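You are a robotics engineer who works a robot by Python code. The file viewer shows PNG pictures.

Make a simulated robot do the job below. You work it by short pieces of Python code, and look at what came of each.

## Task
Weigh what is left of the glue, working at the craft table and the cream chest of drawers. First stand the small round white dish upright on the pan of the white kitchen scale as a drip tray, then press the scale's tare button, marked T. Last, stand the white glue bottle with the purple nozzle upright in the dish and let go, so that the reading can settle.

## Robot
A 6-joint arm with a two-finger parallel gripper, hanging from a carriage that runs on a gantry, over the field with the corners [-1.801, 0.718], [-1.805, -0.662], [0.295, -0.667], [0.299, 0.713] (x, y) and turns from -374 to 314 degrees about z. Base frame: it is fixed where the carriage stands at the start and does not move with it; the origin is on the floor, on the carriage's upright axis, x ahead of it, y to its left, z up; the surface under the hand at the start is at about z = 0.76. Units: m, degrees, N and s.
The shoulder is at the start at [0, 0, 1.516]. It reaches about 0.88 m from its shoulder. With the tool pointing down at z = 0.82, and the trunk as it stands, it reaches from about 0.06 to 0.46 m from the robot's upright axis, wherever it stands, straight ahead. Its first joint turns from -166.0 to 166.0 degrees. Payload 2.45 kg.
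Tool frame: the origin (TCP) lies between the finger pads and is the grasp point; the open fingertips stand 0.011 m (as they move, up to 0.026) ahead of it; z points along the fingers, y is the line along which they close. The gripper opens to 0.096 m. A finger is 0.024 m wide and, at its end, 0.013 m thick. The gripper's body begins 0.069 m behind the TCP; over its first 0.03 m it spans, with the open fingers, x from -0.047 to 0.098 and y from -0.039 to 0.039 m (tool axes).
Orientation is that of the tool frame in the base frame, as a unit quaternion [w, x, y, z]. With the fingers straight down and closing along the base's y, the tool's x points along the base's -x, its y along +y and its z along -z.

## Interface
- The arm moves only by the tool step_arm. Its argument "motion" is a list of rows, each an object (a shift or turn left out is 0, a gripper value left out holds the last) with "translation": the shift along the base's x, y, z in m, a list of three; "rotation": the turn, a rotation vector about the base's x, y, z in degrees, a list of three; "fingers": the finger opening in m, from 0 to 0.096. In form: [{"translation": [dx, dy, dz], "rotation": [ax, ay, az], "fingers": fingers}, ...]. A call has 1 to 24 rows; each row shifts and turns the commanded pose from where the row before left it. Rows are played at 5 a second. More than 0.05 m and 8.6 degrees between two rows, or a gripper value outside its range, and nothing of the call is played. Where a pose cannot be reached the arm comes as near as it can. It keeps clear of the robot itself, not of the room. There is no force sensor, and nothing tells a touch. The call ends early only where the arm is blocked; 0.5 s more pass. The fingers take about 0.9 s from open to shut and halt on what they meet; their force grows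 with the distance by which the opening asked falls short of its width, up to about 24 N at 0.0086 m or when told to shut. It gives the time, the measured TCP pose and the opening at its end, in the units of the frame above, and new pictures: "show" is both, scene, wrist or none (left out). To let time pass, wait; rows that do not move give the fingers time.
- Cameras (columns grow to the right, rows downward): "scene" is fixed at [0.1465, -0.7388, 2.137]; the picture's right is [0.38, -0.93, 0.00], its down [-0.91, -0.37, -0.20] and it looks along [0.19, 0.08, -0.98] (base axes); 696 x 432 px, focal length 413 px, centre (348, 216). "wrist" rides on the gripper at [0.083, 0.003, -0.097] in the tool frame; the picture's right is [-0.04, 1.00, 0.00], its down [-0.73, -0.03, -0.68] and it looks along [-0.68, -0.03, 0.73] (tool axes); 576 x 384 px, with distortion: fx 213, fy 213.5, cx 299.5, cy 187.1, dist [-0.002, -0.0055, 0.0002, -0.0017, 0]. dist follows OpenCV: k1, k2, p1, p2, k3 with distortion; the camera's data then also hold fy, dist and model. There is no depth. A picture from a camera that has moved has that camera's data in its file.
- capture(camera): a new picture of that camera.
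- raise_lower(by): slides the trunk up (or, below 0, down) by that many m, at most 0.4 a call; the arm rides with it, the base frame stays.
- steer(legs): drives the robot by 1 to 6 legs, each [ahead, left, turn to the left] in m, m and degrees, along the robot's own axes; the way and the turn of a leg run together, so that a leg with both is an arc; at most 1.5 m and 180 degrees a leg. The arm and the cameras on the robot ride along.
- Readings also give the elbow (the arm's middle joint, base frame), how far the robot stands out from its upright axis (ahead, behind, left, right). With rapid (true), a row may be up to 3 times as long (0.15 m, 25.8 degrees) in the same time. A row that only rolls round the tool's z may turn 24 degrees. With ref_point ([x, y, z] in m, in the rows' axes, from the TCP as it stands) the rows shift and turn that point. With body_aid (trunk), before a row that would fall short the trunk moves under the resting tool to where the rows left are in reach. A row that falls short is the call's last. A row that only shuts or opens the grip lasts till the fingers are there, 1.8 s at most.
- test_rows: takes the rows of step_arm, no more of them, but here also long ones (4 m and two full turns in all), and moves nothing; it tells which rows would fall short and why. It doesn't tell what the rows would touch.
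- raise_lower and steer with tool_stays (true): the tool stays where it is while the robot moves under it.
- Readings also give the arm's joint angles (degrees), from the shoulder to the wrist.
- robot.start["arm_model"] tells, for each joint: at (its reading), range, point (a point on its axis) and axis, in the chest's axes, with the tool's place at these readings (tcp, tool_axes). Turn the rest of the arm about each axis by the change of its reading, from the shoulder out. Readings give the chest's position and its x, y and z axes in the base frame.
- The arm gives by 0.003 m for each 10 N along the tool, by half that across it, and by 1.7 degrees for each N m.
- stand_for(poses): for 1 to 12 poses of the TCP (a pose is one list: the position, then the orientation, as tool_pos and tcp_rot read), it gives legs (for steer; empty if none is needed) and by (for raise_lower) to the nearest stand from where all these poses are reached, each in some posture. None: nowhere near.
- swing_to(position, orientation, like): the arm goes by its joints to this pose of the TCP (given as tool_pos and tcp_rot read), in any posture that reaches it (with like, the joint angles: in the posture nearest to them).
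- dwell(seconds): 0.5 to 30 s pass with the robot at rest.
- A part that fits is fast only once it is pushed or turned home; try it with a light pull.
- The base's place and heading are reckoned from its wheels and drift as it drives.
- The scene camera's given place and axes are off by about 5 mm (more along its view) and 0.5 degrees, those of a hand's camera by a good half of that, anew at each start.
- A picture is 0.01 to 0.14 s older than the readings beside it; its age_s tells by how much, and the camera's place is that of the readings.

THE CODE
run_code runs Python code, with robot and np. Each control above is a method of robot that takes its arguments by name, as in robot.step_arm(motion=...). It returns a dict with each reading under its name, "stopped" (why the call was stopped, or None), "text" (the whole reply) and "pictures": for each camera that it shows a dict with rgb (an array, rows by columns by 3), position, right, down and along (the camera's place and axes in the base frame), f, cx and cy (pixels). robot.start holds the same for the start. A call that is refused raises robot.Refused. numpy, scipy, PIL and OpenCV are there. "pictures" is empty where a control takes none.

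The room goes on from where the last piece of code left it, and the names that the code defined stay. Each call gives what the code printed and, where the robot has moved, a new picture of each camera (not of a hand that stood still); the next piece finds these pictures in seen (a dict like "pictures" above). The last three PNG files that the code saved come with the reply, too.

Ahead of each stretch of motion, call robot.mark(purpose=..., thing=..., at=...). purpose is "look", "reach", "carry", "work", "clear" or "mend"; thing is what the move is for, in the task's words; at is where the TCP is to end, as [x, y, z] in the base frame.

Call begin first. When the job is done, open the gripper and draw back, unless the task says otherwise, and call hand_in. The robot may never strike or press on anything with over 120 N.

Request:
begin()

```text
The code runs in /workdir/runs/start0.
time_s: 0.0
tool_pos: [0.4513, -0.0783, 1.0127]
tcp_rot: [0.001, 0.001, 1.0, 0.001]
gripper_width: 0.0958
joint angles: [9.8, 19.7, 0.0, 84.2, 0.0, -104.0, -9.8]
elbow: [0.1532, -0.0255, 1.1969]
trunk travel left (down, up): [-0.55, 0.052]
robot x, y, heading: [0.0042, 0.002, 0.2]
stands out: [0.498, 0.094, 0.106, 0.148]
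chest position: [-0.0006, -0.0002, 1.5163]
chest axes: [[1.0, 0.0, 0.0], [0.0, 1.0, 0.0], [0.0, 0.0, 1.0]]
at 0 s; pictures: scene, wrist
```

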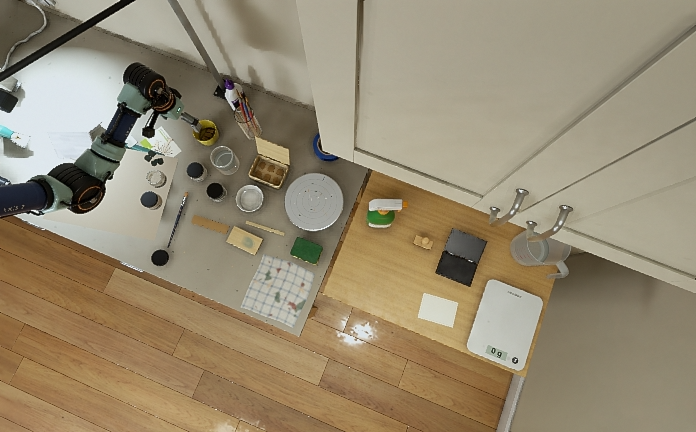

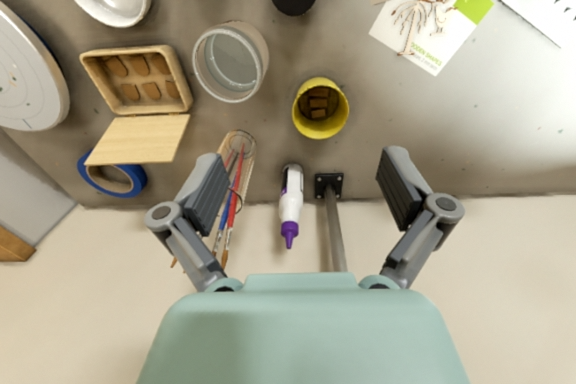

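```python
from PIL import Image
import cv2, json
st=robot.start
print({k:v for k,v in st.items() if k not in('pictures',)})
for c,p in st['pictures'].items():
    print(c,{k:v for k,v in p.items() if k!='rgb'})
def crop(p,box,s,name):
    im=Image.fromarray(p['rgb']).crop(box)
    im=im.resize((im.width*s,im.height*s),Image.BICUBIC); im.save(name)
S0=st['pictures']['scene'];W0=st['pictures']['wrist']
crop(S0,(130,50,370,260),5,'a.png')
crop(S0,(400,190,600,390),5,'b.png')
crop(W0,(0,0,576,384),2,'c.png')
```

```text
{'stopped': None, 'text': 'time_s: 0.0\ntool_pos: [0.4513, -0.0783, 1.0127]\ntcp_rot: [0.001, 0.001, 1.0, 0.001]\ngripper_width: 0.0958\njoint angles: [9.8, 19.7, 0.0, 84.2, 0.0, -104.0, -9.8]\nelbow: [0.1532, -0.0255, 1.1969]\ntrunk travel left (down, up): [-0.55, 0.052]\nrobot x, y, heading: [0.0042, 0.002, 0.2]\nstands out: [0.498, 0.094, 0.106, 0.148]\nchest position: [-0.0006, -0.0002, 1.5163]\nchest axes: [[1.0, 0.0, 0.0], [0.0, 1.0, 0.0], [0.0, 0.0, 1.0]]', 'time_s': 0.0, 'tool_pos': [0.4513, -0.0783, 1.0127], 'tcp_rot': [0.001, 0.001, 1.0, 0.001], 'gripper_width': 0.0958, 'joint angles': [9.8, 19.7, 0.0, 84.2, 0.0, -104.0, -9.8], 'elbow': [0.1532, -0.0255, 1.1969], 'trunk travel left (down, up)': [-0.55, 0.052], 'robot x, y, heading': [0.0042, 0.002, 0.2], 'stands out': [0.498, 0.094, 0.106, 0.148], 'chest position': [-0.0006, -0.0002, 1.5163], 'chest axes': [[1.0, 0.0, 0.0], [0.0, 1.0, 0.0], [0.0, 0.0, 1.0]], 'arm_model': {'at': [9.84, 19.74, 0.0, 84.23, 0.0, -103.97, -9.84], 'range': [[-164.0, 164.0], [-66.0, 124.0], [0.0, 0.0], [2.0, 147.0], [-164.0, 164.0], [-115.0, 55.0], [-172.0, 172.0]], 'point': [[0.0, 0.0, 0.1009], [0.0, 0.0, 0.0], [0.0353, -0.0061, -0.0999], [0.1516, -0.0263, -0.3209], [0.2533, -0.0439, -0.3327], [0.451, -0.0782, -0.2828],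 [0.451, -0.0782, -0.3528]], 'axis': [[0.0, 0.0, -1.0], [-0.1709, -0.9853, 0.0], [0.0, 0.0, 0.0], [-0.1709, -0.9853, 0.0], [0.9561, -0.1658, 0.2415], [-0.1709, -0.9853, 0.0001], [0.0001, -0.0001, -1.0]], 'slides': [False, False, False, False, False, False, False], 'tcp': [0.451, -0.0782, -0.5044], 'tool_axes': [[-1.0, -0.0001, -0.0001], [-0.0001, 1.0, -0.0001], [0.0001, -0.0001, -1.0]]}}
scene {'position': array([ 0.1465, -0.7388,  2.137 ]), 'right': array([ 0.3761, -0.9266,  0.    ]), 'down': array([-0.9076, -0.3684, -0.2014]), 'along': array([ 0.1866,  0.0758, -0.9795]), 'f': 413.0, 'cx': 348.0, 'cy': 216.0, 'age_s': 0.045}
wrist {'position': array([ 0.3701, -0.0742,  1.1094]), 'right': array([ 4.000e-02,  9.992e-01, -5.000e-04]), 'down': array([ 0.7328, -0.029 ,  0.6798]), 'along': array([ 0.6793, -0.0275, -0.7334]), 'f': 213.0, 'cx': 299.5, 'cy': 187.1, 'fy': 213.5, 'dist': array([-0.002 , -0.0055,  0.0002, -0.0017,  0.    ]), 'model': 'radial', 'age_s': 0.051}
at 0 s; pictures: a.png, b.png, c.png
```

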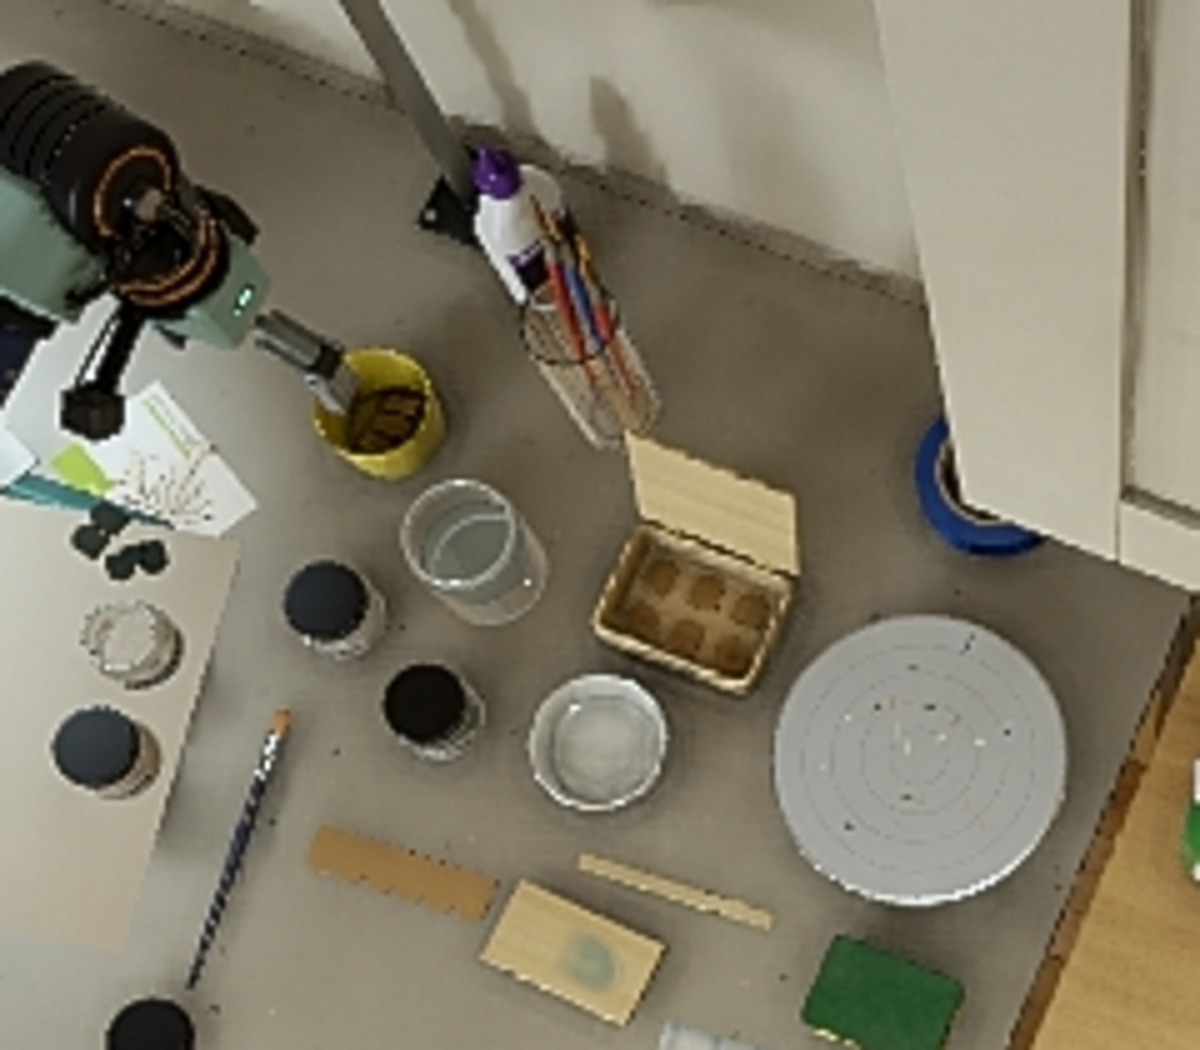

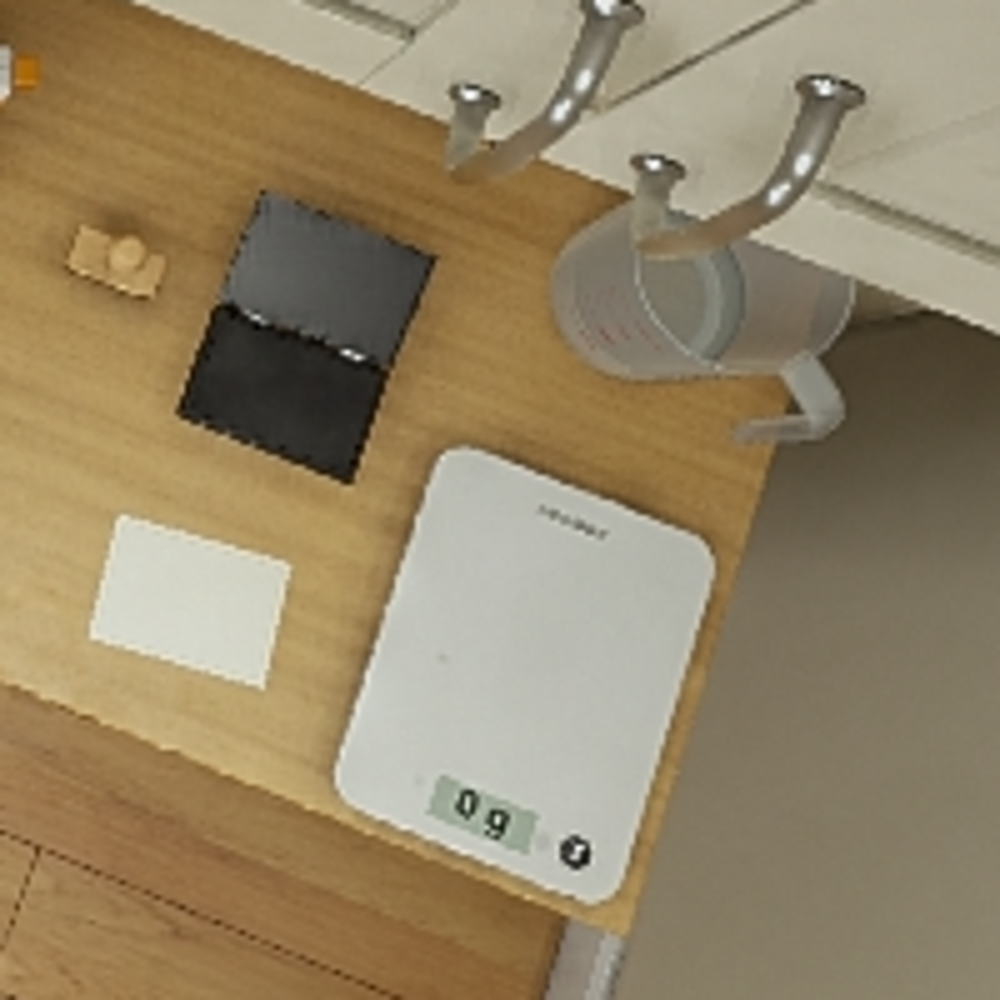

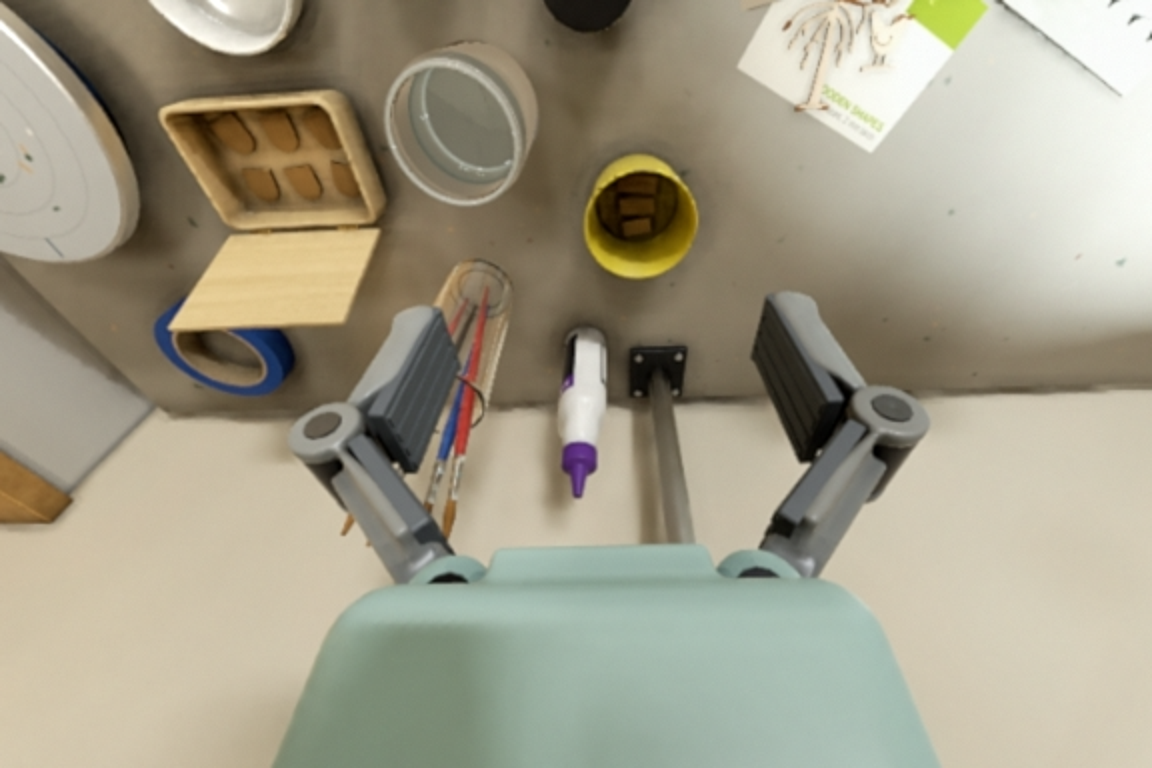

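```python
def ray(p,u,v):
    if 'dist' in p:
        K=np.array([[p['f'],0,p['cx']],[0,p['fy'],p['cy']],[0,0,1.]])
        x,y=cv2.undistortPoints(np.array([[[u,v]]],float),K,np.array(p['dist'],float))[0,0]
    else:
        x=(u-p['cx'])/p['f'];y=(v-p['cy'])/p['f']
    d=np.array(p['along'])+x*np.array(p['right'])+y*np.array(p['down'])
    return np.array(p['position'],float),d/np.linalg.norm(d)
def atz(p,u,v,z):
    o,d=ray(p,u,v); return o+d*(z-o[2])/d[2]
def tri(*obs):
    A=np.zeros((3,3));b=np.zeros(3);rs=[]
    for p,u,v in obs:
        o,d=ray(p,u,v);M=np.eye(3)-np.outer(d,d);A+=M;b+=M@o;rs.append((o,M))
    X=np.linalg.solve(A,b)
    return X.round(4),[round(float(np.linalg.norm(M@(X-o))),4) for o,M in rs]
def proj(p,X):
    X=np.atleast_2d(X)-np.array(p['position'])
    c=np.stack([X@np.array(p['right']),X@np.array(p['down']),X@np.array(p['along'])],1)
    if 'dist' in p:
        K=np.array([[p['f'],0,p['cx']],[0,p['fy'],p['cy']],[0,0,1.]])
        return cv2.projectPoints(c,np.zeros(3),np.zeros(3),K,np.array(p['dist'],float))[0][:,0]
    return np.stack([p['cx']+p['f']*c[:,0]/c[:,2],p['cy']+p['f']*c[:,1]/c[:,2]],1)
def sa(x,y): return (S0,130+x/5-0.5,50+y/5-0.5)
def sb(x,y): return (S0,400+x/5-0.5,190+y/5-0.5)
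def wc(x,y): return (W0,x/2-0.5,y/2-0.5)
print('nozzle tip',tri(sa(482,150),wc(578,496)))
print('cap',tri(sa(497,178),wc(579,457)))
print('yellow rim ctr',tri(sa(372,407),wc(641,220)))
print('glass rim ctr',tri(sa(459,537),wc(455,130)))
print('lid corner L',tri(sa(626,431),wc(346,322)))
print('lid corner R',tri(sa(795,497),wc(170,330)))
print('card corner',tri(sa(257,505),wc(738,68)))
print('card corner2',tri(sa(158,381),wc(871,152)))
print('lamp base corner',tri(sa(418,222),wc(686,347)))
for z in (0.76,0.78,0.8): print('dish',z,atz(*sa(598,741),z), atz(*sa(530,741),z)-atz(*sa(667,741),z))
for z in (0.7,0.76,0.8,0.85):
    print(z,'scale',[atz(*sb(*q),z).round(3) for q in [(445,440),(722,540),(610,912),(328,795),(575,852)]])
    print(z,'edge',[atz(S0,*q,z).round(3) for q in [(368,169),(323,293),(526,376),(556,278),(366,169),(298,335)]])
crop(S0,(200,60,280,160),10,'a.png')
crop(W0,(220,130,380,280),7,'b.png')
crop(S0,(280,100,600,400),4,'c.png')
```

```text
nozzle tip (array([ 0.647 , -0.1082,  0.9331]), [0.0087, 0.0087])
cap (array([ 0.6474, -0.1083,  0.8975]), [0.0083, 0.0083])
yellow rim ctr (array([ 0.5022, -0.05  ,  0.7834]), [0.0062, 0.0062])
glass rim ctr (array([ 0.4297, -0.1652,  0.8168]), [0.0039, 0.0039])
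lid corner L (array([ 0.5276, -0.2553,  0.8702]), [0.0066, 0.0066])
lid corner R (array([ 0.5271, -0.3772,  0.8728]), [0.0068, 0.0068])
card corner (array([0.421 , 0.0339, 0.6979]), [0.0037, 0.0037])
card corner2 (array([0.4701, 0.1241, 0.7496]), [0.0087, 0.0087])
lamp base corner (array([ 0.6484, -0.002 ,  0.7614]), [0.0081, 0.0081])
dish 0.76 [ 0.34051629 -0.29329388  0.76      ] [-3.54004062e-02  8.72162095e-02  2.22044605e-16]
dish 0.78 [ 0.33769833 -0.29976456  0.78      ] [-3.48862391e-02  8.59494526e-02  2.22044605e-16]
dish 0.8 [ 0.33488038 -0.30623524  0.8       ] [-0.03437207  0.0846827   0.        ]
0.7 scale [array([ 0.402, -1.158,  0.7  ]), array([ 0.409, -1.354,  0.7  ]), array([ 0.149, -1.355,  0.7  ]), array([ 0.149, -1.159,  0.7  ]), array([ 0.177, -1.322,  0.7  ])]
0.7 edge [array([ 0.609, -0.629,  0.7  ]), array([ 0.139, -0.649,  0.7  ]), array([ 0.143, -1.372,  0.7  ]), array([ 0.488, -1.374,  0.7  ]), array([ 0.607, -0.623,  0.7  ]), array([-0.02 , -0.625,  0.7  ])]
0.76 scale [array([ 0.391, -1.14 ,  0.76 ]), array([ 0.398, -1.328,  0.76 ]), array([ 0.149, -1.329,  0.76 ]), array([ 0.149, -1.141,  0.76 ]), array([ 0.175, -1.298,  0.76 ])]
0.76 edge [array([ 0.59 , -0.634,  0.76 ]), array([ 0.139, -0.653,  0.76 ]), array([ 0.143, -1.346,  0.76 ]), array([ 0.473, -1.347,  0.76 ]), array([ 0.587, -0.627,  0.76 ]), array([-0.013, -0.63 ,  0.76 ])]
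0.8 scale [array([ 0.384, -1.129,  0.8  ]), array([ 0.39 , -1.311,  0.8  ]), array([ 0.149, -1.312,  0.8  ]), array([ 0.149, -1.13 ,  0.8  ]), array([ 0.175, -1.282,  0.8  ])]
0.8 edge [array([ 0.577, -0.637,  0.8  ]), array([ 0.139, -0.656,  0.8  ]), array([ 0.143, -1.328,  0.8  ]), array([ 0.464, -1.33 ,  0.8  ]), array([ 0.575, -0.631,  0.8  ]), array([-0.009, -0.633,  0.8  ])]
0.85 scale [array([ 0.375, -1.114,  0.85 ]), array([ 0.381, -1.29 ,  0.85 ]), array([ 0.149, -1.291,  0.85 ]), array([ 0.149, -1.115,  0.85 ]), array([ 0.173, -1.261,  0.85 ])]
0.85 edge [array([ 0.561, -0.641,  0.85 ]), array([ 0.14 , -0.659,  0.85 ]), array([ 0.143, -1.306,  0.85 ]), array([ 0.452, -1.307,  0.85 ]), array([ 0.559, -0.635,  0.85 ]), array([-0.003, -0.637,  0.85 ])]
at 0 s; pictures: a.png, b.png, c.png
```

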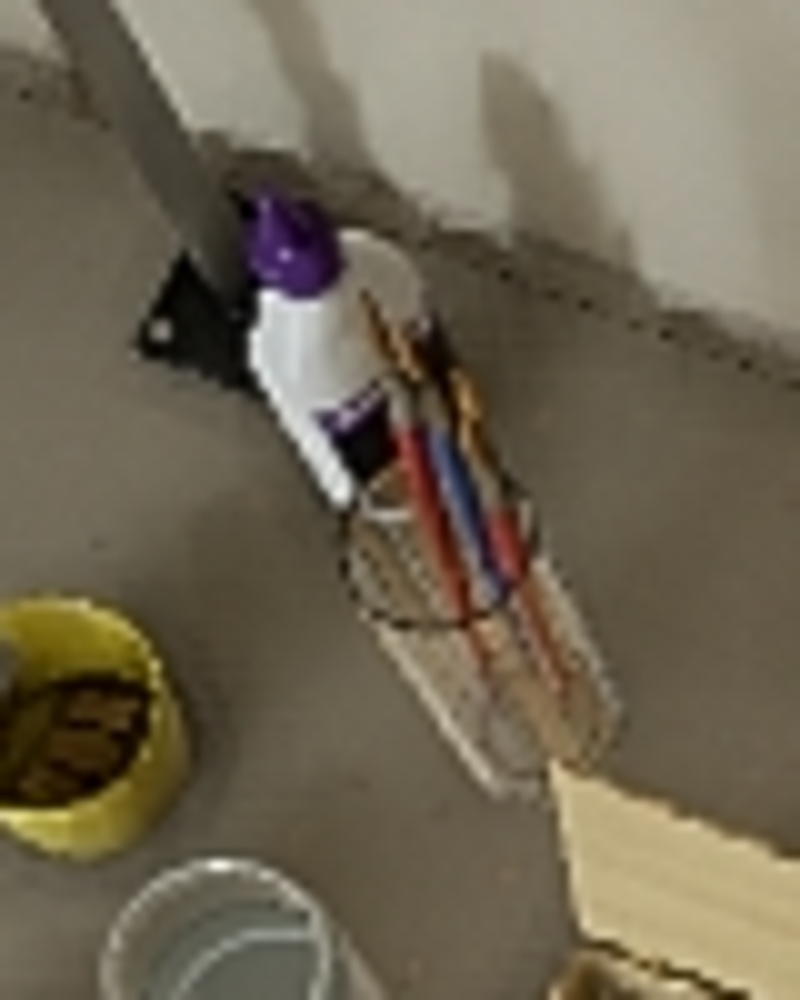

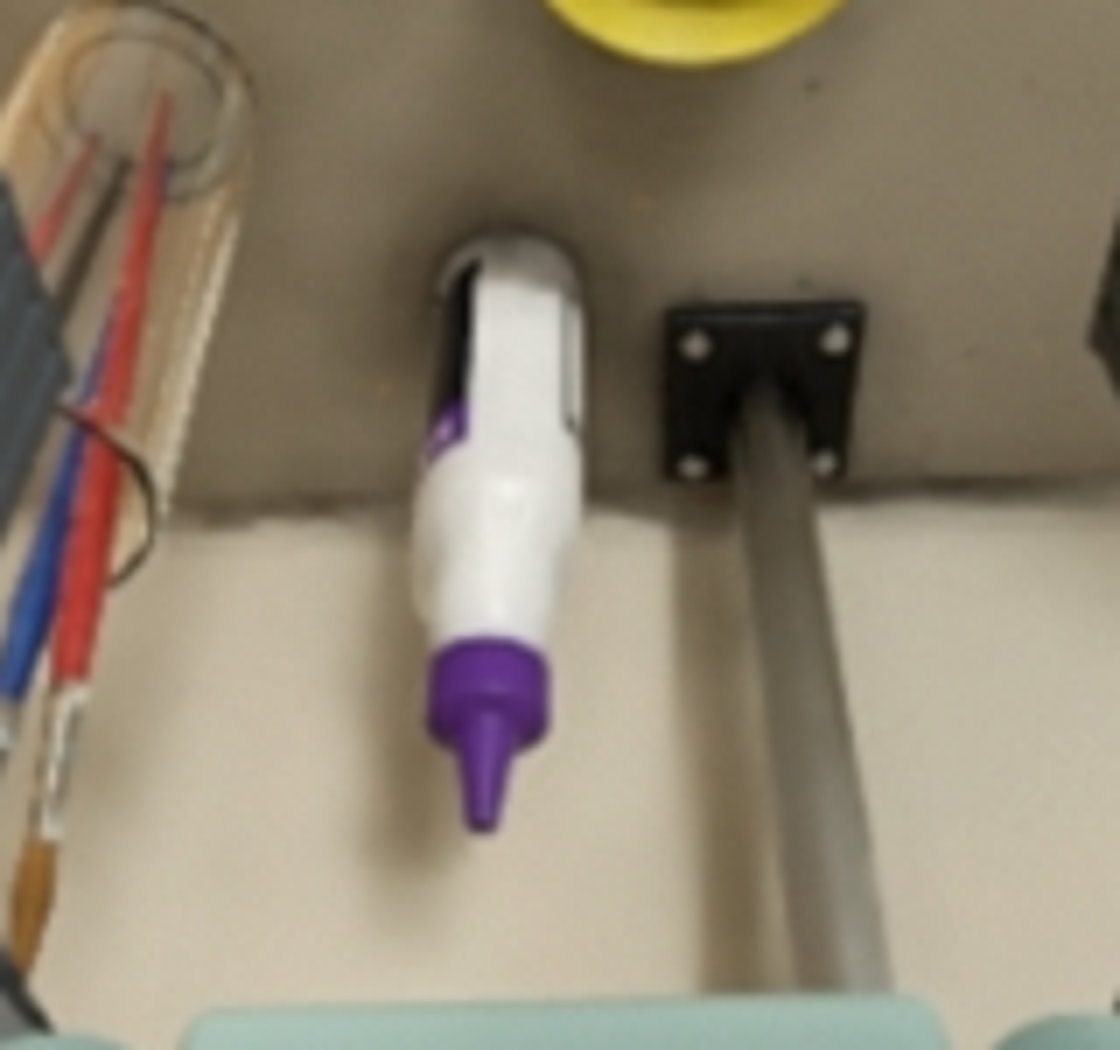

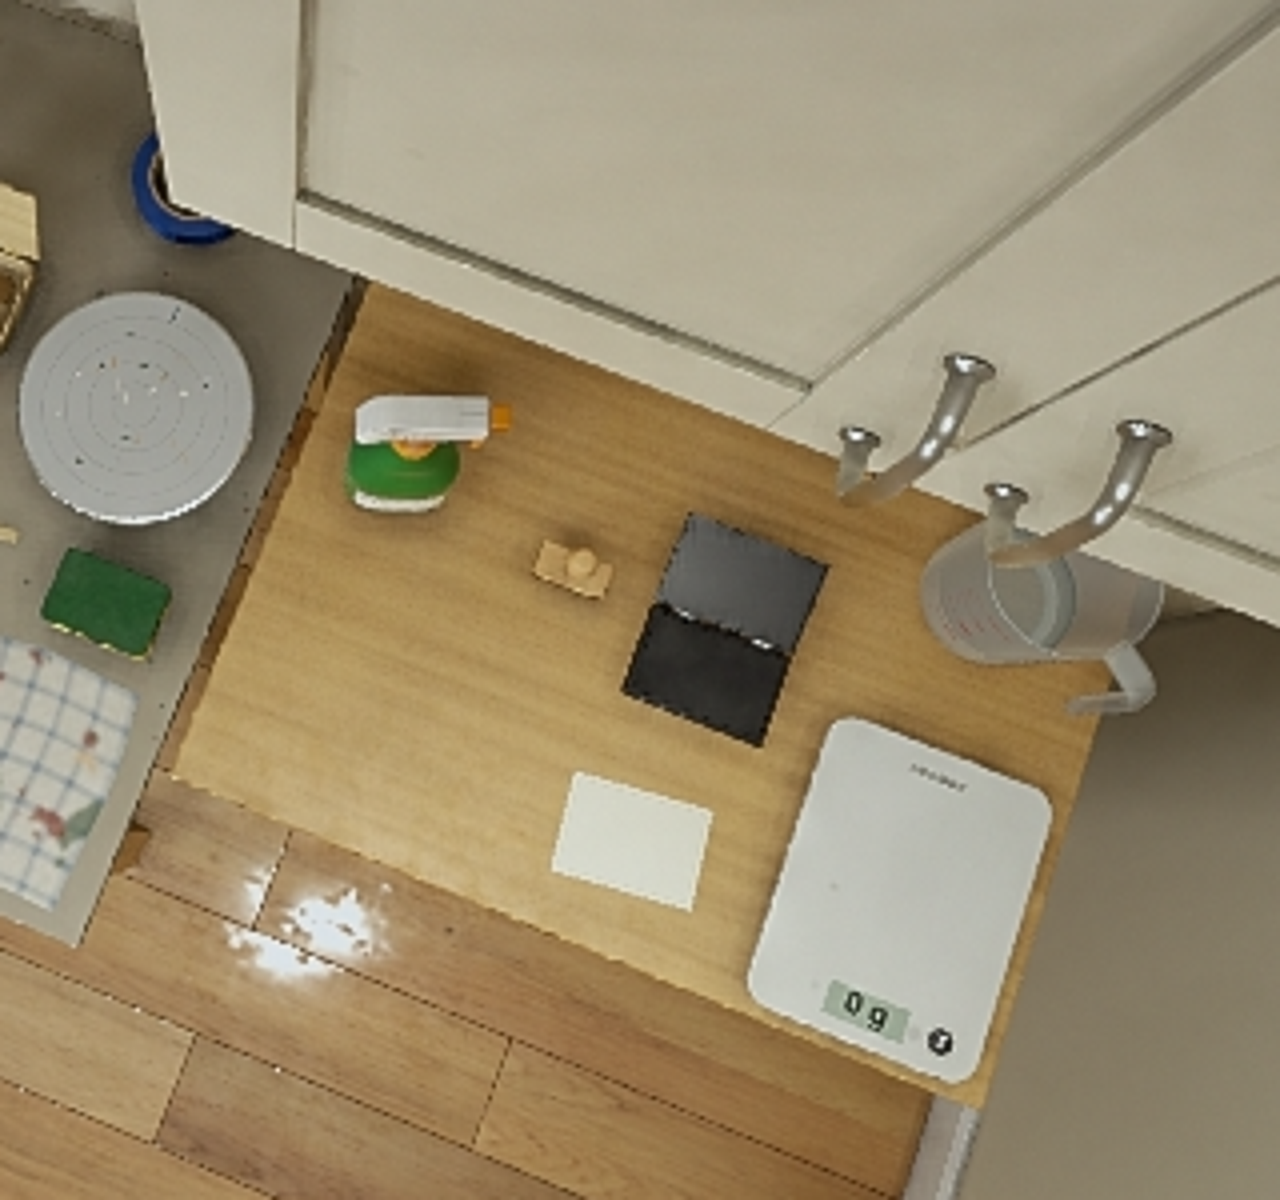

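```python
def aty(p,u,v,y):
    o,d=ray(p,u,v); return (o+d*(y-o[1])/d[1]).round(3)
def atx(p,u,v,x):
    o,d=ray(p,u,v); return (o+d*(x-o[0])/d[0]).round(3)
def sc(x,y): return (S0,280+x/4-0.5,100+y/4-0.5)
print('chest edge from wrist',[aty(*wc(*q),-0.65) for q in [(0,450),(72,497),(52,521),(0,521),(155,408)]])
print('wall/table',[atz(*wc(*q),0.76).round(3) for q in [(170,415),(600,402),(1100,390)]], [atz(*sa(*q),0.76).round(3) for q in [(150,5),(900,290)]])
for z in (0,0.08,0.1): print('baseboard',z,[atz(*sb(*q),z).round(3) for q in [(565,925),(545,998),(628,935),(612,998)]])
for x in (0.36,0.39,0.42): print('cab',x,[atx(*sc(*q),x) for q in [(168,203),(293,247),(1279,628),(860,435),(968,365)]])
for z in (0.85,0.9,1.05,1.1): print('spray',z,[atz(*sc(*q),z).round(3) for q in [(400,510),(358,420),(510,415),(350,470),(460,470)]])
for z in (1.2,1.3,1.4): print('boom',z,[atz(S0,*q,z).round(3) for q in [(133,0),(0,78),(172,0)]])
print('bottle base',atz(*wc(586,327),0.76))
from scipy.spatial.transform import Rotation as Rot
AM=st['arm_model']
def fk(q):
    R=np.eye(3);t=np.zeros(3);pts=[]
    for i in range(7):
        a=np.array(AM['axis'][i]);p=np.array(AM['point'][i])
        pts.append(R@p+t)
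        if np.linalg.norm(a)<.5: continue
        Ri=Rot.from_rotvec(a/np.linalg.norm(a)*np.radians(q[i]-AM['at'][i])).as_matrix()
        t=t+R@(p-Ri@p);R=R@Ri
    return R@np.array(AM['tcp'])+t,R@np.array(AM['tool_axes']).T,pts
from scipy.optimize import least_squares
idx=[0,1,3,4,5,6]
lo=np.array([AM['range'][i][0] for i in idx]);hi=np.array([AM['range'][i][1] for i in idx])
def ik(P,R,chest,head=0,q0=None):
    Rz=Rot.from_euler('z',head,degrees=True).as_matrix()
    Pl=Rz.T@(np.array(P)-chest);Rl=Rz.T@R
    if q0 is None:
        q0=list(AM['at']);q0[0]=-np.degrees(np.arctan2(Pl[1],Pl[0]));q0[6]=0
    def f(x):
        q=np.zeros(7);q[idx]=x;p,r,_=fk(q)
        return np.r_[p-Pl,0.3*Rot.from_matrix(r@Rl.T).as_rotvec()]
    s=least_squares(f,np.clip(np.array(q0)[idx],lo+.1,hi-.1),bounds=(lo,hi))
    q=np.zeros(7);q[idx]=s.x
    pts=[(Rz@p+chest).round(3) for p in fk(q)[2]]
    return q.round(1),round(float(np.linalg.norm(s.fun)),4),pts[3],pts[5]
def ori(yaw=0,pitch=0,roll=0):
    # yaw: heading of the hand; pitch: fingers lean ahead; roll: fingers lean to the left
    return (Rot.from_euler('z',yaw,degrees=True)*Rot.from_euler('y',-pitch,degrees=True)*Rot.from_euler('x',roll,degrees=True)).as_matrix()@np.diag([-1.,1,-1])
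print(ik([0.4513,-0.0783,1.0127],ori(),np.array([0,0,1.516])))
crop(W0,(0,130,140,290),6,'a.png')
crop(S0,(225,175,275,225),16,'b.png')
crop(W0,(60,0,180,50),8,'c.png')
```

```text
chest edge from wrist [array([ 0.665, -0.65 ,  0.87 ]), array([ 0.746, -0.65 ,  0.87 ]), array([ 0.748, -0.65 ,  0.896]), array([ 0.712, -0.65 ,  0.917]), array([ 0.741, -0.65 ,  0.746])]
wall/table [array([ 0.739, -0.618,  0.76 ]), array([ 0.737, -0.089,  0.76 ]), array([0.74 , 0.501, 0.76 ])] [array([0.727, 0.251, 0.76 ]), array([ 0.726, -0.354,  0.76 ])]
baseboard 0 [array([ 0.122, -1.618,  0.   ]), array([ 0.051, -1.62 ,  0.   ]), array([ 0.137, -1.678,  0.   ]), array([ 0.075, -1.68 ,  0.   ])]
baseboard 0.08 [array([ 0.123, -1.585,  0.08 ]), array([ 0.054, -1.587,  0.08 ]), array([ 0.137, -1.642,  0.08 ]), array([ 0.078, -1.645,  0.08 ])]
baseboard 0.1 [array([ 0.124, -1.577,  0.1  ]), array([ 0.055, -1.579,  0.1  ]), array([ 0.137, -1.634,  0.1  ]), array([ 0.079, -1.636,  0.1  ])]
cab 0.36 [array([ 0.36 , -0.604,  1.478]), array([ 0.36 , -0.661,  1.483]), array([ 0.36 , -1.082,  1.483]), array([ 0.36 , -0.895,  1.519]), array([ 0.36 , -0.894,  1.621])]
cab 0.39 [array([ 0.39 , -0.585,  1.385]), array([ 0.39 , -0.65 ,  1.392]), array([ 0.39 , -1.13 ,  1.392]), array([ 0.39 , -0.917,  1.432]), array([ 0.39 , -0.916,  1.548])]
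cab 0.42 [array([ 0.42 , -0.566,  1.293]), array([ 0.42 , -0.639,  1.3  ]), array([ 0.42 , -1.178,  1.3  ]), array([ 0.42 , -0.938,  1.345]), array([ 0.42 , -0.938,  1.476])]
spray 0.85 [array([ 0.396, -0.745,  0.85 ]), array([ 0.452, -0.687,  0.85 ]), array([ 0.501, -0.799,  0.85 ]), array([ 0.411, -0.696,  0.85 ]), array([ 0.444, -0.777,  0.85 ])]
spray 0.9 [array([ 0.387, -0.745,  0.9  ]), array([ 0.44 , -0.689,  0.9  ]), array([ 0.488, -0.796,  0.9  ]), array([ 0.401, -0.698,  0.9  ]), array([ 0.433, -0.776,  0.9  ])]
spray 1.05 [array([ 0.357, -0.744,  1.05 ]), array([ 0.404, -0.695,  1.05 ]), array([ 0.446, -0.789,  1.05 ]), array([ 0.37 , -0.703,  1.05 ]), array([ 0.398, -0.771,  1.05 ])]
spray 1.1 [array([ 0.348, -0.744,  1.1  ]), array([ 0.392, -0.697,  1.1  ]), array([ 0.432, -0.787,  1.1  ]), array([ 0.36 , -0.705,  1.1  ]), array([ 0.386, -0.77 ,  1.1  ])]
boom 1.2 [array([0.645, 0.066, 1.2  ]), array([0.324, 0.267, 1.2  ]), array([ 0.684, -0.028,  1.2  ])]
boom 1.3 [array([ 0.592, -0.02 ,  1.3  ]), array([0.305, 0.16 , 1.3  ]), array([ 0.626, -0.104,  1.3  ])]
boom 1.4 [array([ 0.539, -0.106,  1.4  ]), array([0.286, 0.053, 1.4  ]), array([ 0.569, -0.18 ,  1.4  ])]
bottle base [ 0.62683627 -0.09880077  0.76      ]
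(array([   9.8,   19.8,    0. ,   84.3,    0. , -104.1,   -9.8]), 0.0, array([ 0.152, -0.026,  1.195]), array([ 0.451, -0.078,  1.234]))
at 0 s; pictures: a.png, b.png, c.png
```

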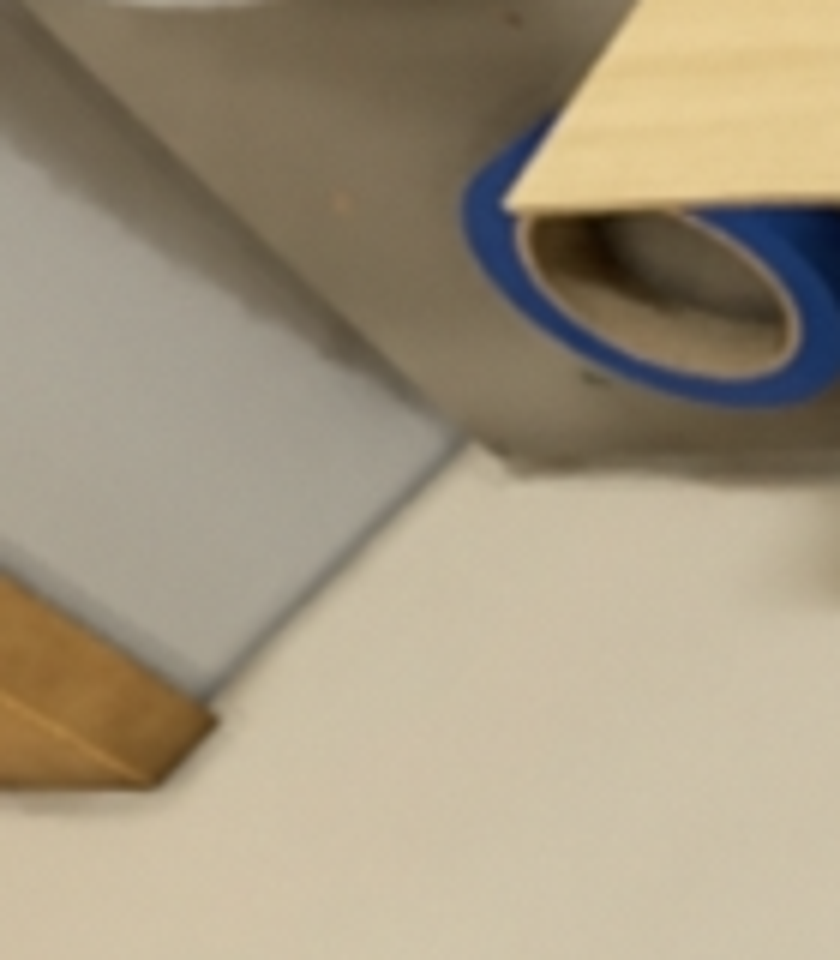

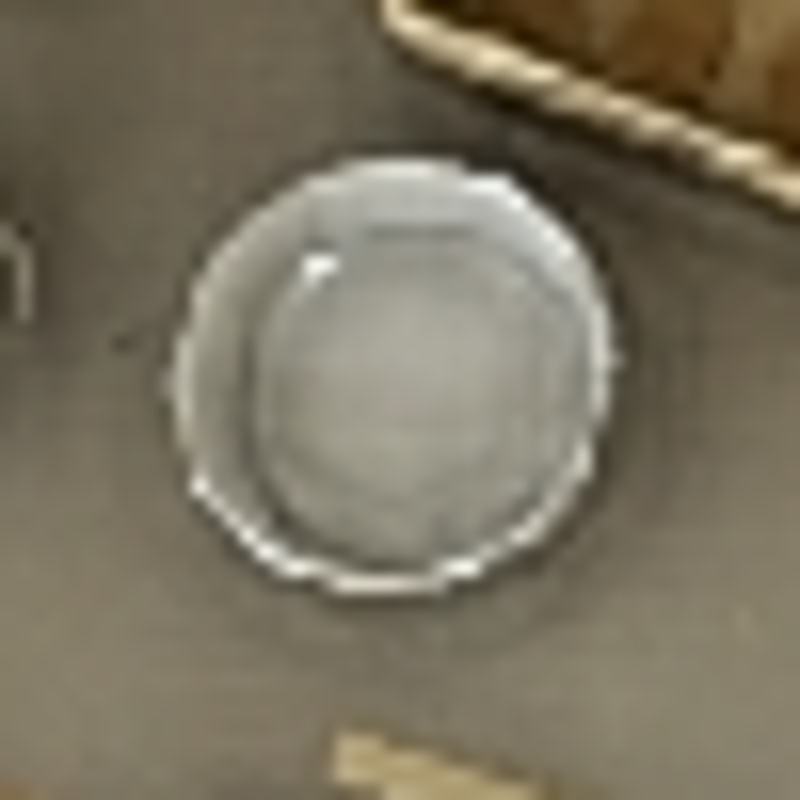

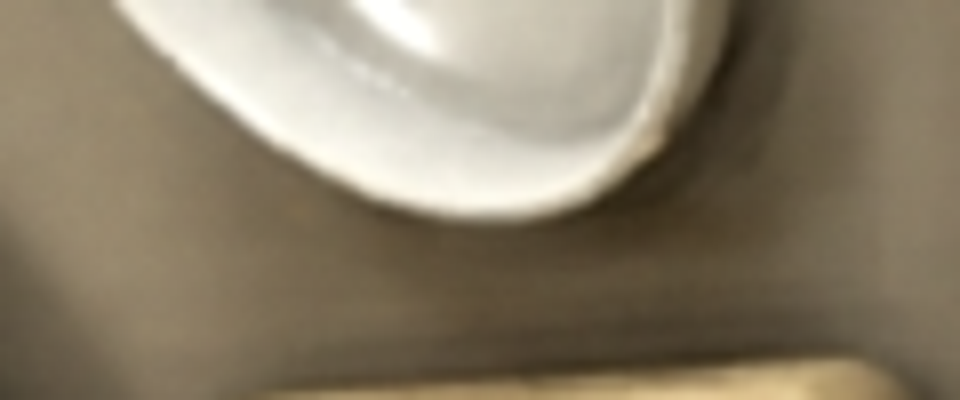

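```python
print('box corners',[atz(*sa(*q),0.80).round(3) for q in [(592,625),(745,695),(640,520)]])
print('scale',[atz(*sb(*q),0.92).round(3) for q in [(445,440),(722,540),(610,912),(328,795),(575,852),(483,813)]])
for zs in (1.516,1.46,1.43):
    print(zs)
    print(' dish',ik([0.305,-0.335,0.795],ori(-42,10,10),np.array([0,0,zs])))
    print(' lift',ik([0.29,-0.37,1.02],ori(-42,10,10),np.array([0,0,zs])))
    print(' scale hi',ik([0.21,-1.12,1.02],ori(-75,10,10),np.array([0.1,-0.66,zs])))
    print(' scale',ik([0.225,-1.195,0.955],ori(-75,10,10),np.array([0.1,-0.66,zs])))
    print(' button',ik([0.172,-1.235,0.94],ori(-80,10,0),np.array([0.1,-0.66,zs])))
    print(' bottle',ik([0.645,-0.108,0.85],ori(-15,40,0),np.array([0.1,-0.05,zs])))
    print(' bottle up',ik([0.60,-0.108,1.09],ori(-15,40,0),np.array([0.1,-0.05,zs])))
```

```text
box corners [array([ 0.407, -0.269,  0.8  ]), array([ 0.401, -0.384,  0.8  ]), array([ 0.487, -0.267,  0.8  ])]
scale [array([ 0.363, -1.094,  0.92 ]), array([ 0.368, -1.26 ,  0.92 ]), array([ 0.149, -1.261,  0.92 ]), array([ 0.149, -1.094,  0.92 ]), array([ 0.172, -1.233,  0.92 ]), array([ 0.173, -1.179,  0.92 ])]
1.516
 dish (array([ 53.4,  28.3,   0. ,  24.8,  16.4, -46.5, -22.9]), 0.0, array([ 0.119, -0.161,  1.222]), array([ 0.251, -0.338,  1.01 ]))
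 lift (array([ 57.7,  17.1,   0. ,  88.5,  12.5, -98.5, -14. ]), 0.0, array([ 0.074, -0.117,  1.188]), array([ 0.236, -0.373,  1.235]))
 scale hi (array([ 81.7,  16.5,   0. ,  89.3,  11.2, -97. ,  -5.4]), 0.0, array([ 0.119, -0.794,  1.187]), array([ 0.163, -1.093,  1.235]))
 scale (array([ 81.3,  31.2,   0. ,  54. ,  11.3, -76.5,  -9. ]), 0.0, array([ 0.133, -0.872,  1.232]), array([ 0.178, -1.168,  1.17 ]))
 button (array([ 83.1,  39.9,   0. ,  35.9,   0.6, -65.9,  -3.3]), 0.0, array([ 0.131, -0.913,  1.268]), array([ 0.165, -1.197,  1.158]))
 bottle (array([  3. ,  20.6,   0. ,  40.8, -19.8, -23.3,  27.6]), 0.0, array([ 0.258, -0.058,  1.197]), array([ 0.507, -0.071,  1.02 ]))
 bottle up (array([  3.3,   5.6,   0. , 108.8,  -7.7, -75.1,  11. ]), 0.0, array([ 0.171, -0.054,  1.167]), array([ 0.462, -0.071,  1.26 ]))
1.46
 dish (array([ 53.4,  17.5,   0. ,  55.6,  12.9, -65.8, -16.9]), 0.0, array([ 0.084, -0.113,  1.133]), array([ 0.251, -0.338,  1.01 ]))
 lift (array([  57.7,   19.3,    0. ,   96. ,   13. , -108. ,  -11.8]), 0.0, array([ 0.081, -0.128,  1.138]), array([ 0.236, -0.373,  1.235]))
 scale hi (array([  81.7,   18.7,    0. ,   96.9,   11.6, -106.5,   -3.4]), 0.0, array([ 0.121, -0.806,  1.136]), array([ 0.163, -1.093,  1.235]))
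 scale (array([ 81.3,  29.9,   0. ,  66.7,  11. , -87.8,  -6.7]), 0.0, array([ 0.132, -0.866,  1.171]), array([ 0.178, -1.168,  1.17 ]))
 button (array([ 83.1,  35.9,   0. ,  54.1,   0.5, -80. ,  -3.1]), 0.0, array([ 0.129, -0.895,  1.195]), array([ 0.165, -1.197,  1.158]))
 bottle (array([  3. ,  13.9,   0. ,  62.8, -12.6, -38. ,  19.2]), 0.0, array([ 0.22 , -0.056,  1.125]), array([ 0.507, -0.071,  1.02 ]))
 bottle up (array([  3.3,   9.2,   0. , 115.6,  -7.5, -85.4,   9.6]), 0.0, array([ 0.192, -0.055,  1.116]), array([ 0.462, -0.071,  1.26 ]))
1.43
 dish (array([ 53.4,  15.2,   0. ,  64.9,  12.3, -72.7, -15.2]), 0.0, array([ 0.076, -0.103,  1.098]), array([ 0.251, -0.338,  1.01 ]))
 lift (array([  57.7,   21. ,    0. ,   99.4,   13.4, -112.9,  -10.5]), 0.0, array([ 0.086, -0.136,  1.113]), array([ 0.236, -0.373,  1.235]))
 scale hi (array([  81.7,   20.5,    0. ,  100.2,   11.9, -111.5,   -2.3]), 0.0, array([ 0.123, -0.816,  1.111]), array([ 0.163, -1.093,  1.235]))
 scale (array([ 81.3,  30.2,   0. ,  71.9,  11.1, -93.1,  -5.7]), 0.0, array([ 0.132, -0.867,  1.142]), array([ 0.178, -1.168,  1.17 ]))
 button (array([ 83.1,  35.4,   0. ,  60.6,   0.5, -86. ,  -3.1]), 0.0, array([ 0.128, -0.893,  1.163]), array([ 0.165, -1.197,  1.158]))
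 bottle (array([  3. ,  12.2,   0. ,  71.1, -11. , -44.4,  17.2]), 0.0, array([ 0.21 , -0.056,  1.092]), array([ 0.507, -0.071,  1.02 ]))
 bottle up (array([  3.3,  11.7,   0. , 118.6,  -7.5, -90.9,   8.9]), 0.0, array([ 0.207, -0.056,  1.091]), array([ 0.462, -0.071,  1.26 ]))
at 0 s; pictures: none, as the robot has not moved
```

```python
from scipy.interpolate import PchipInterpolator
from scipy.spatial.transform import Slerp
last=st
def pose(r=None):
    r=r or last; w,x,y,z=r['tcp_rot']
    return np.array(r['tool_pos']),Rot.from_quat([x,y,z,w]).as_matrix()
def rows_for(wps,fingers=None,step=0.04,astep=6.5,start=None,fspan=(0,1)):
    P0,R0=start or pose()
    Ps=[P0]+[np.array(w[0],float) for w in wps];Rs=[R0]
    for w in wps: Rs.append(Rs[-1] if w[1] is None else w[1])
    L=[max(np.linalg.norm(Ps[i+1]-Ps[i])/step,np.degrees(Rot.from_matrix(Rs[i+1]@Rs[i].T).magnitude())/astep,1e-3) for i in range(len(wps))]
    s=np.r_[0,np.cumsum(L)]
    n=max(2,int(np.ceil(s[-1]+1.0)))
    w=np.ones(n); 
    if n>2: w[0]=0.55;w[-1]=0.45
    t=np.minimum(np.r_[0,np.cumsum(w)]/w.sum()*s[-1],s[-1])
    P=PchipInterpolator(s,np.array(Ps))(t);R=Slerp(s,Rot.from_matrix(np.array(Rs)))(t)
    rows=[];g0=last['gripper_width']
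    for i in range(n):
        r={'translation':(P[i+1]-P[i]).tolist(),'rotation':(R[i+1]*R[i].inv()).as_rotvec(degrees=True).tolist()}
        if fingers is not None:
            a=np.clip(((i+1)/n-fspan[0])/(fspan[1]-fspan[0]),0,1)
            if a>0: r['fingers']=float(np.clip(fingers,0,0.096))
        rows.append(r)
    return rows
def show(r): print({k:r[k] for k in ('stopped','time_s','tool_pos','tcp_rot','gripper_width','joint angles','elbow','robot x, y, heading','chest position') if k in r})
def go(wps,showp='both',**kw):
    global last
    rows=rows_for(wps,**kw)
    last=robot.step_arm(motion=rows,show=showp); show(last); return last
def big(p,name,s=2): crop(p,(0,0,p['rgb'].shape[1],p['rgb'].shape[0]),s,name)
Rd=ori(-42,10,10); G=np.array([0.305,-0.335,0.795])
V=G-0.11*Rd[:,2]; print(V)
rows=rows_for([([0.35,-0.23,0.975],ori(-27,6,6)),(V,Rd)],fingers=0.04)
print(len(rows),robot.test_rows(motion=rows)['text'])
robot.mark(purpose='reach',thing='small round white dish',at=G.tolist())
r=go([([0.35,-0.23,0.975],ori(-27,6,6)),(V,Rd)],fingers=0.04)
W1=r['pictures']['wrist'];S1=r['pictures']['scene'];big(W1,'a.png')
```

```text
[ 0.27823936 -0.33660794  0.90168309]
10 every row is in reach
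{'stopped': None, 'time_s': 2.5, 'tool_pos': [0.2779, -0.336, 0.9013], 'tcp_rot': [0.109, 0.346, 0.93, 0.049], 'gripper_width': 0.0399, 'joint angles': [56.5, 11.7, 0.0, 73.6, 12.2, -78.6, -17.4], 'elbow': [0.0588, -0.0917, 1.1749], 'robot x, y, heading': [0.0042, 0.002, 0.2], 'chest position': [-0.0006, -0.0002, 1.5163]}
at 2 s; pictures: scene, wrist, a.png
```

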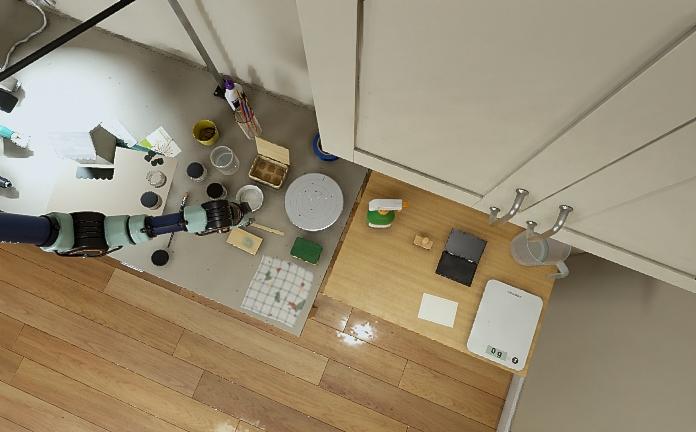

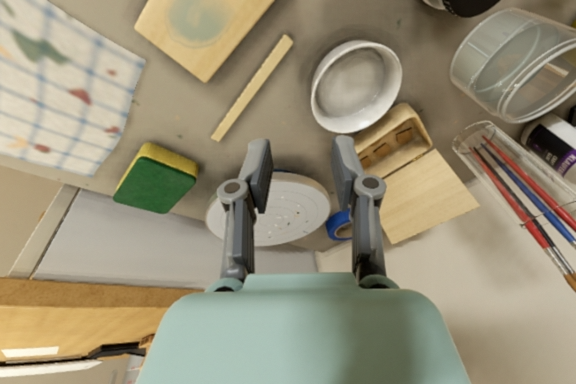

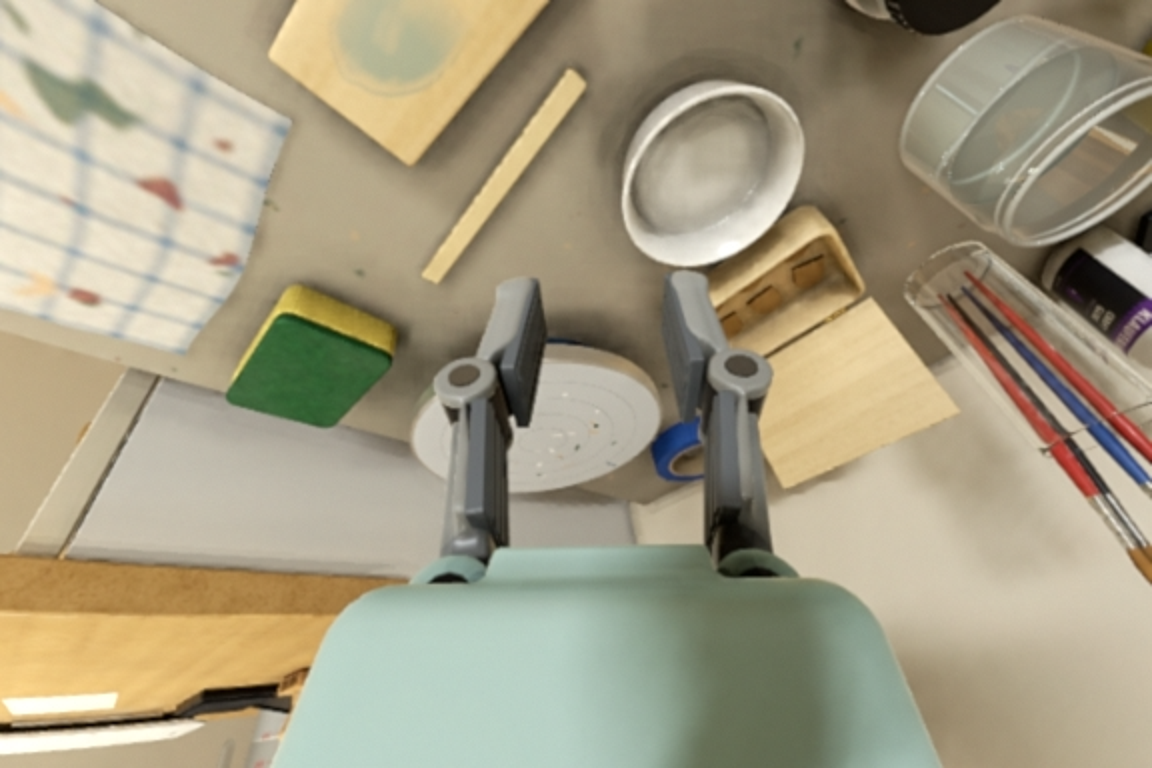

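```python
crop(W1,(300,30,410,140),9,'a.png')
def w1(x,y): return (W1,x/2-0.5,y/2-0.5)
print('lid L',tri(wc(346,322),w1(960,411)), 'lid R',tri(wc(170,330),w1(785,487)))
print('chest top edge',[aty(*w1(*q),-0.655) for q in [(0,612),(330,615),(0,556),(400,578)]])
print('stick', tri(w1(578,76),sa(580,860)),tri(w1(430,278),sa(772,921)), atz(*w1(578,76),0.762),atz(*sa(580,860),0.762),atz(*w1(430,278),0.762),atz(*sa(772,921),0.762))
print({k:v for k,v in W1.items() if k!='rgb'})
```

```text
lid L (array([ 0.5288, -0.2483,  0.8796]), [0.0002, 0.0002]) lid R (array([ 0.5293, -0.3681,  0.8802]), [0.0006, 0.0006])
chest top edge [array([ 0.176, -0.655,  0.897]), array([ 0.333, -0.655,  0.897]), array([ 0.166, -0.655,  0.871]), array([ 0.383, -0.655,  0.869])]
stick (array([ 0.2665, -0.3101,  0.7483]), [0.0061, 0.0061]) (array([ 0.2765, -0.4517,  0.7524]), [0.005, 0.005]) [ 0.26775426 -0.30573256  0.762     ] [ 0.26013529 -0.31761106  0.762     ] [ 0.27790278 -0.44370852  0.762     ] [ 0.27080399 -0.45517421  0.762     ]
{'position': array([ 0.1971, -0.2809,  0.9821]), 'right': array([0.6631, 0.7278, 0.1748]), 'down': array([ 0.3583, -0.5136,  0.7797]), 'along': array([ 0.6572, -0.4544, -0.6013]), 'f': 213.0, 'cx': 299.5, 'cy': 187.1, 'fy': 213.5, 'dist': array([-0.002 , -0.0055,  0.0002, -0.0017,  0.    ]), 'model': 'radial', 'age_s': 0.045}
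at 2 s; pictures: a.png
```

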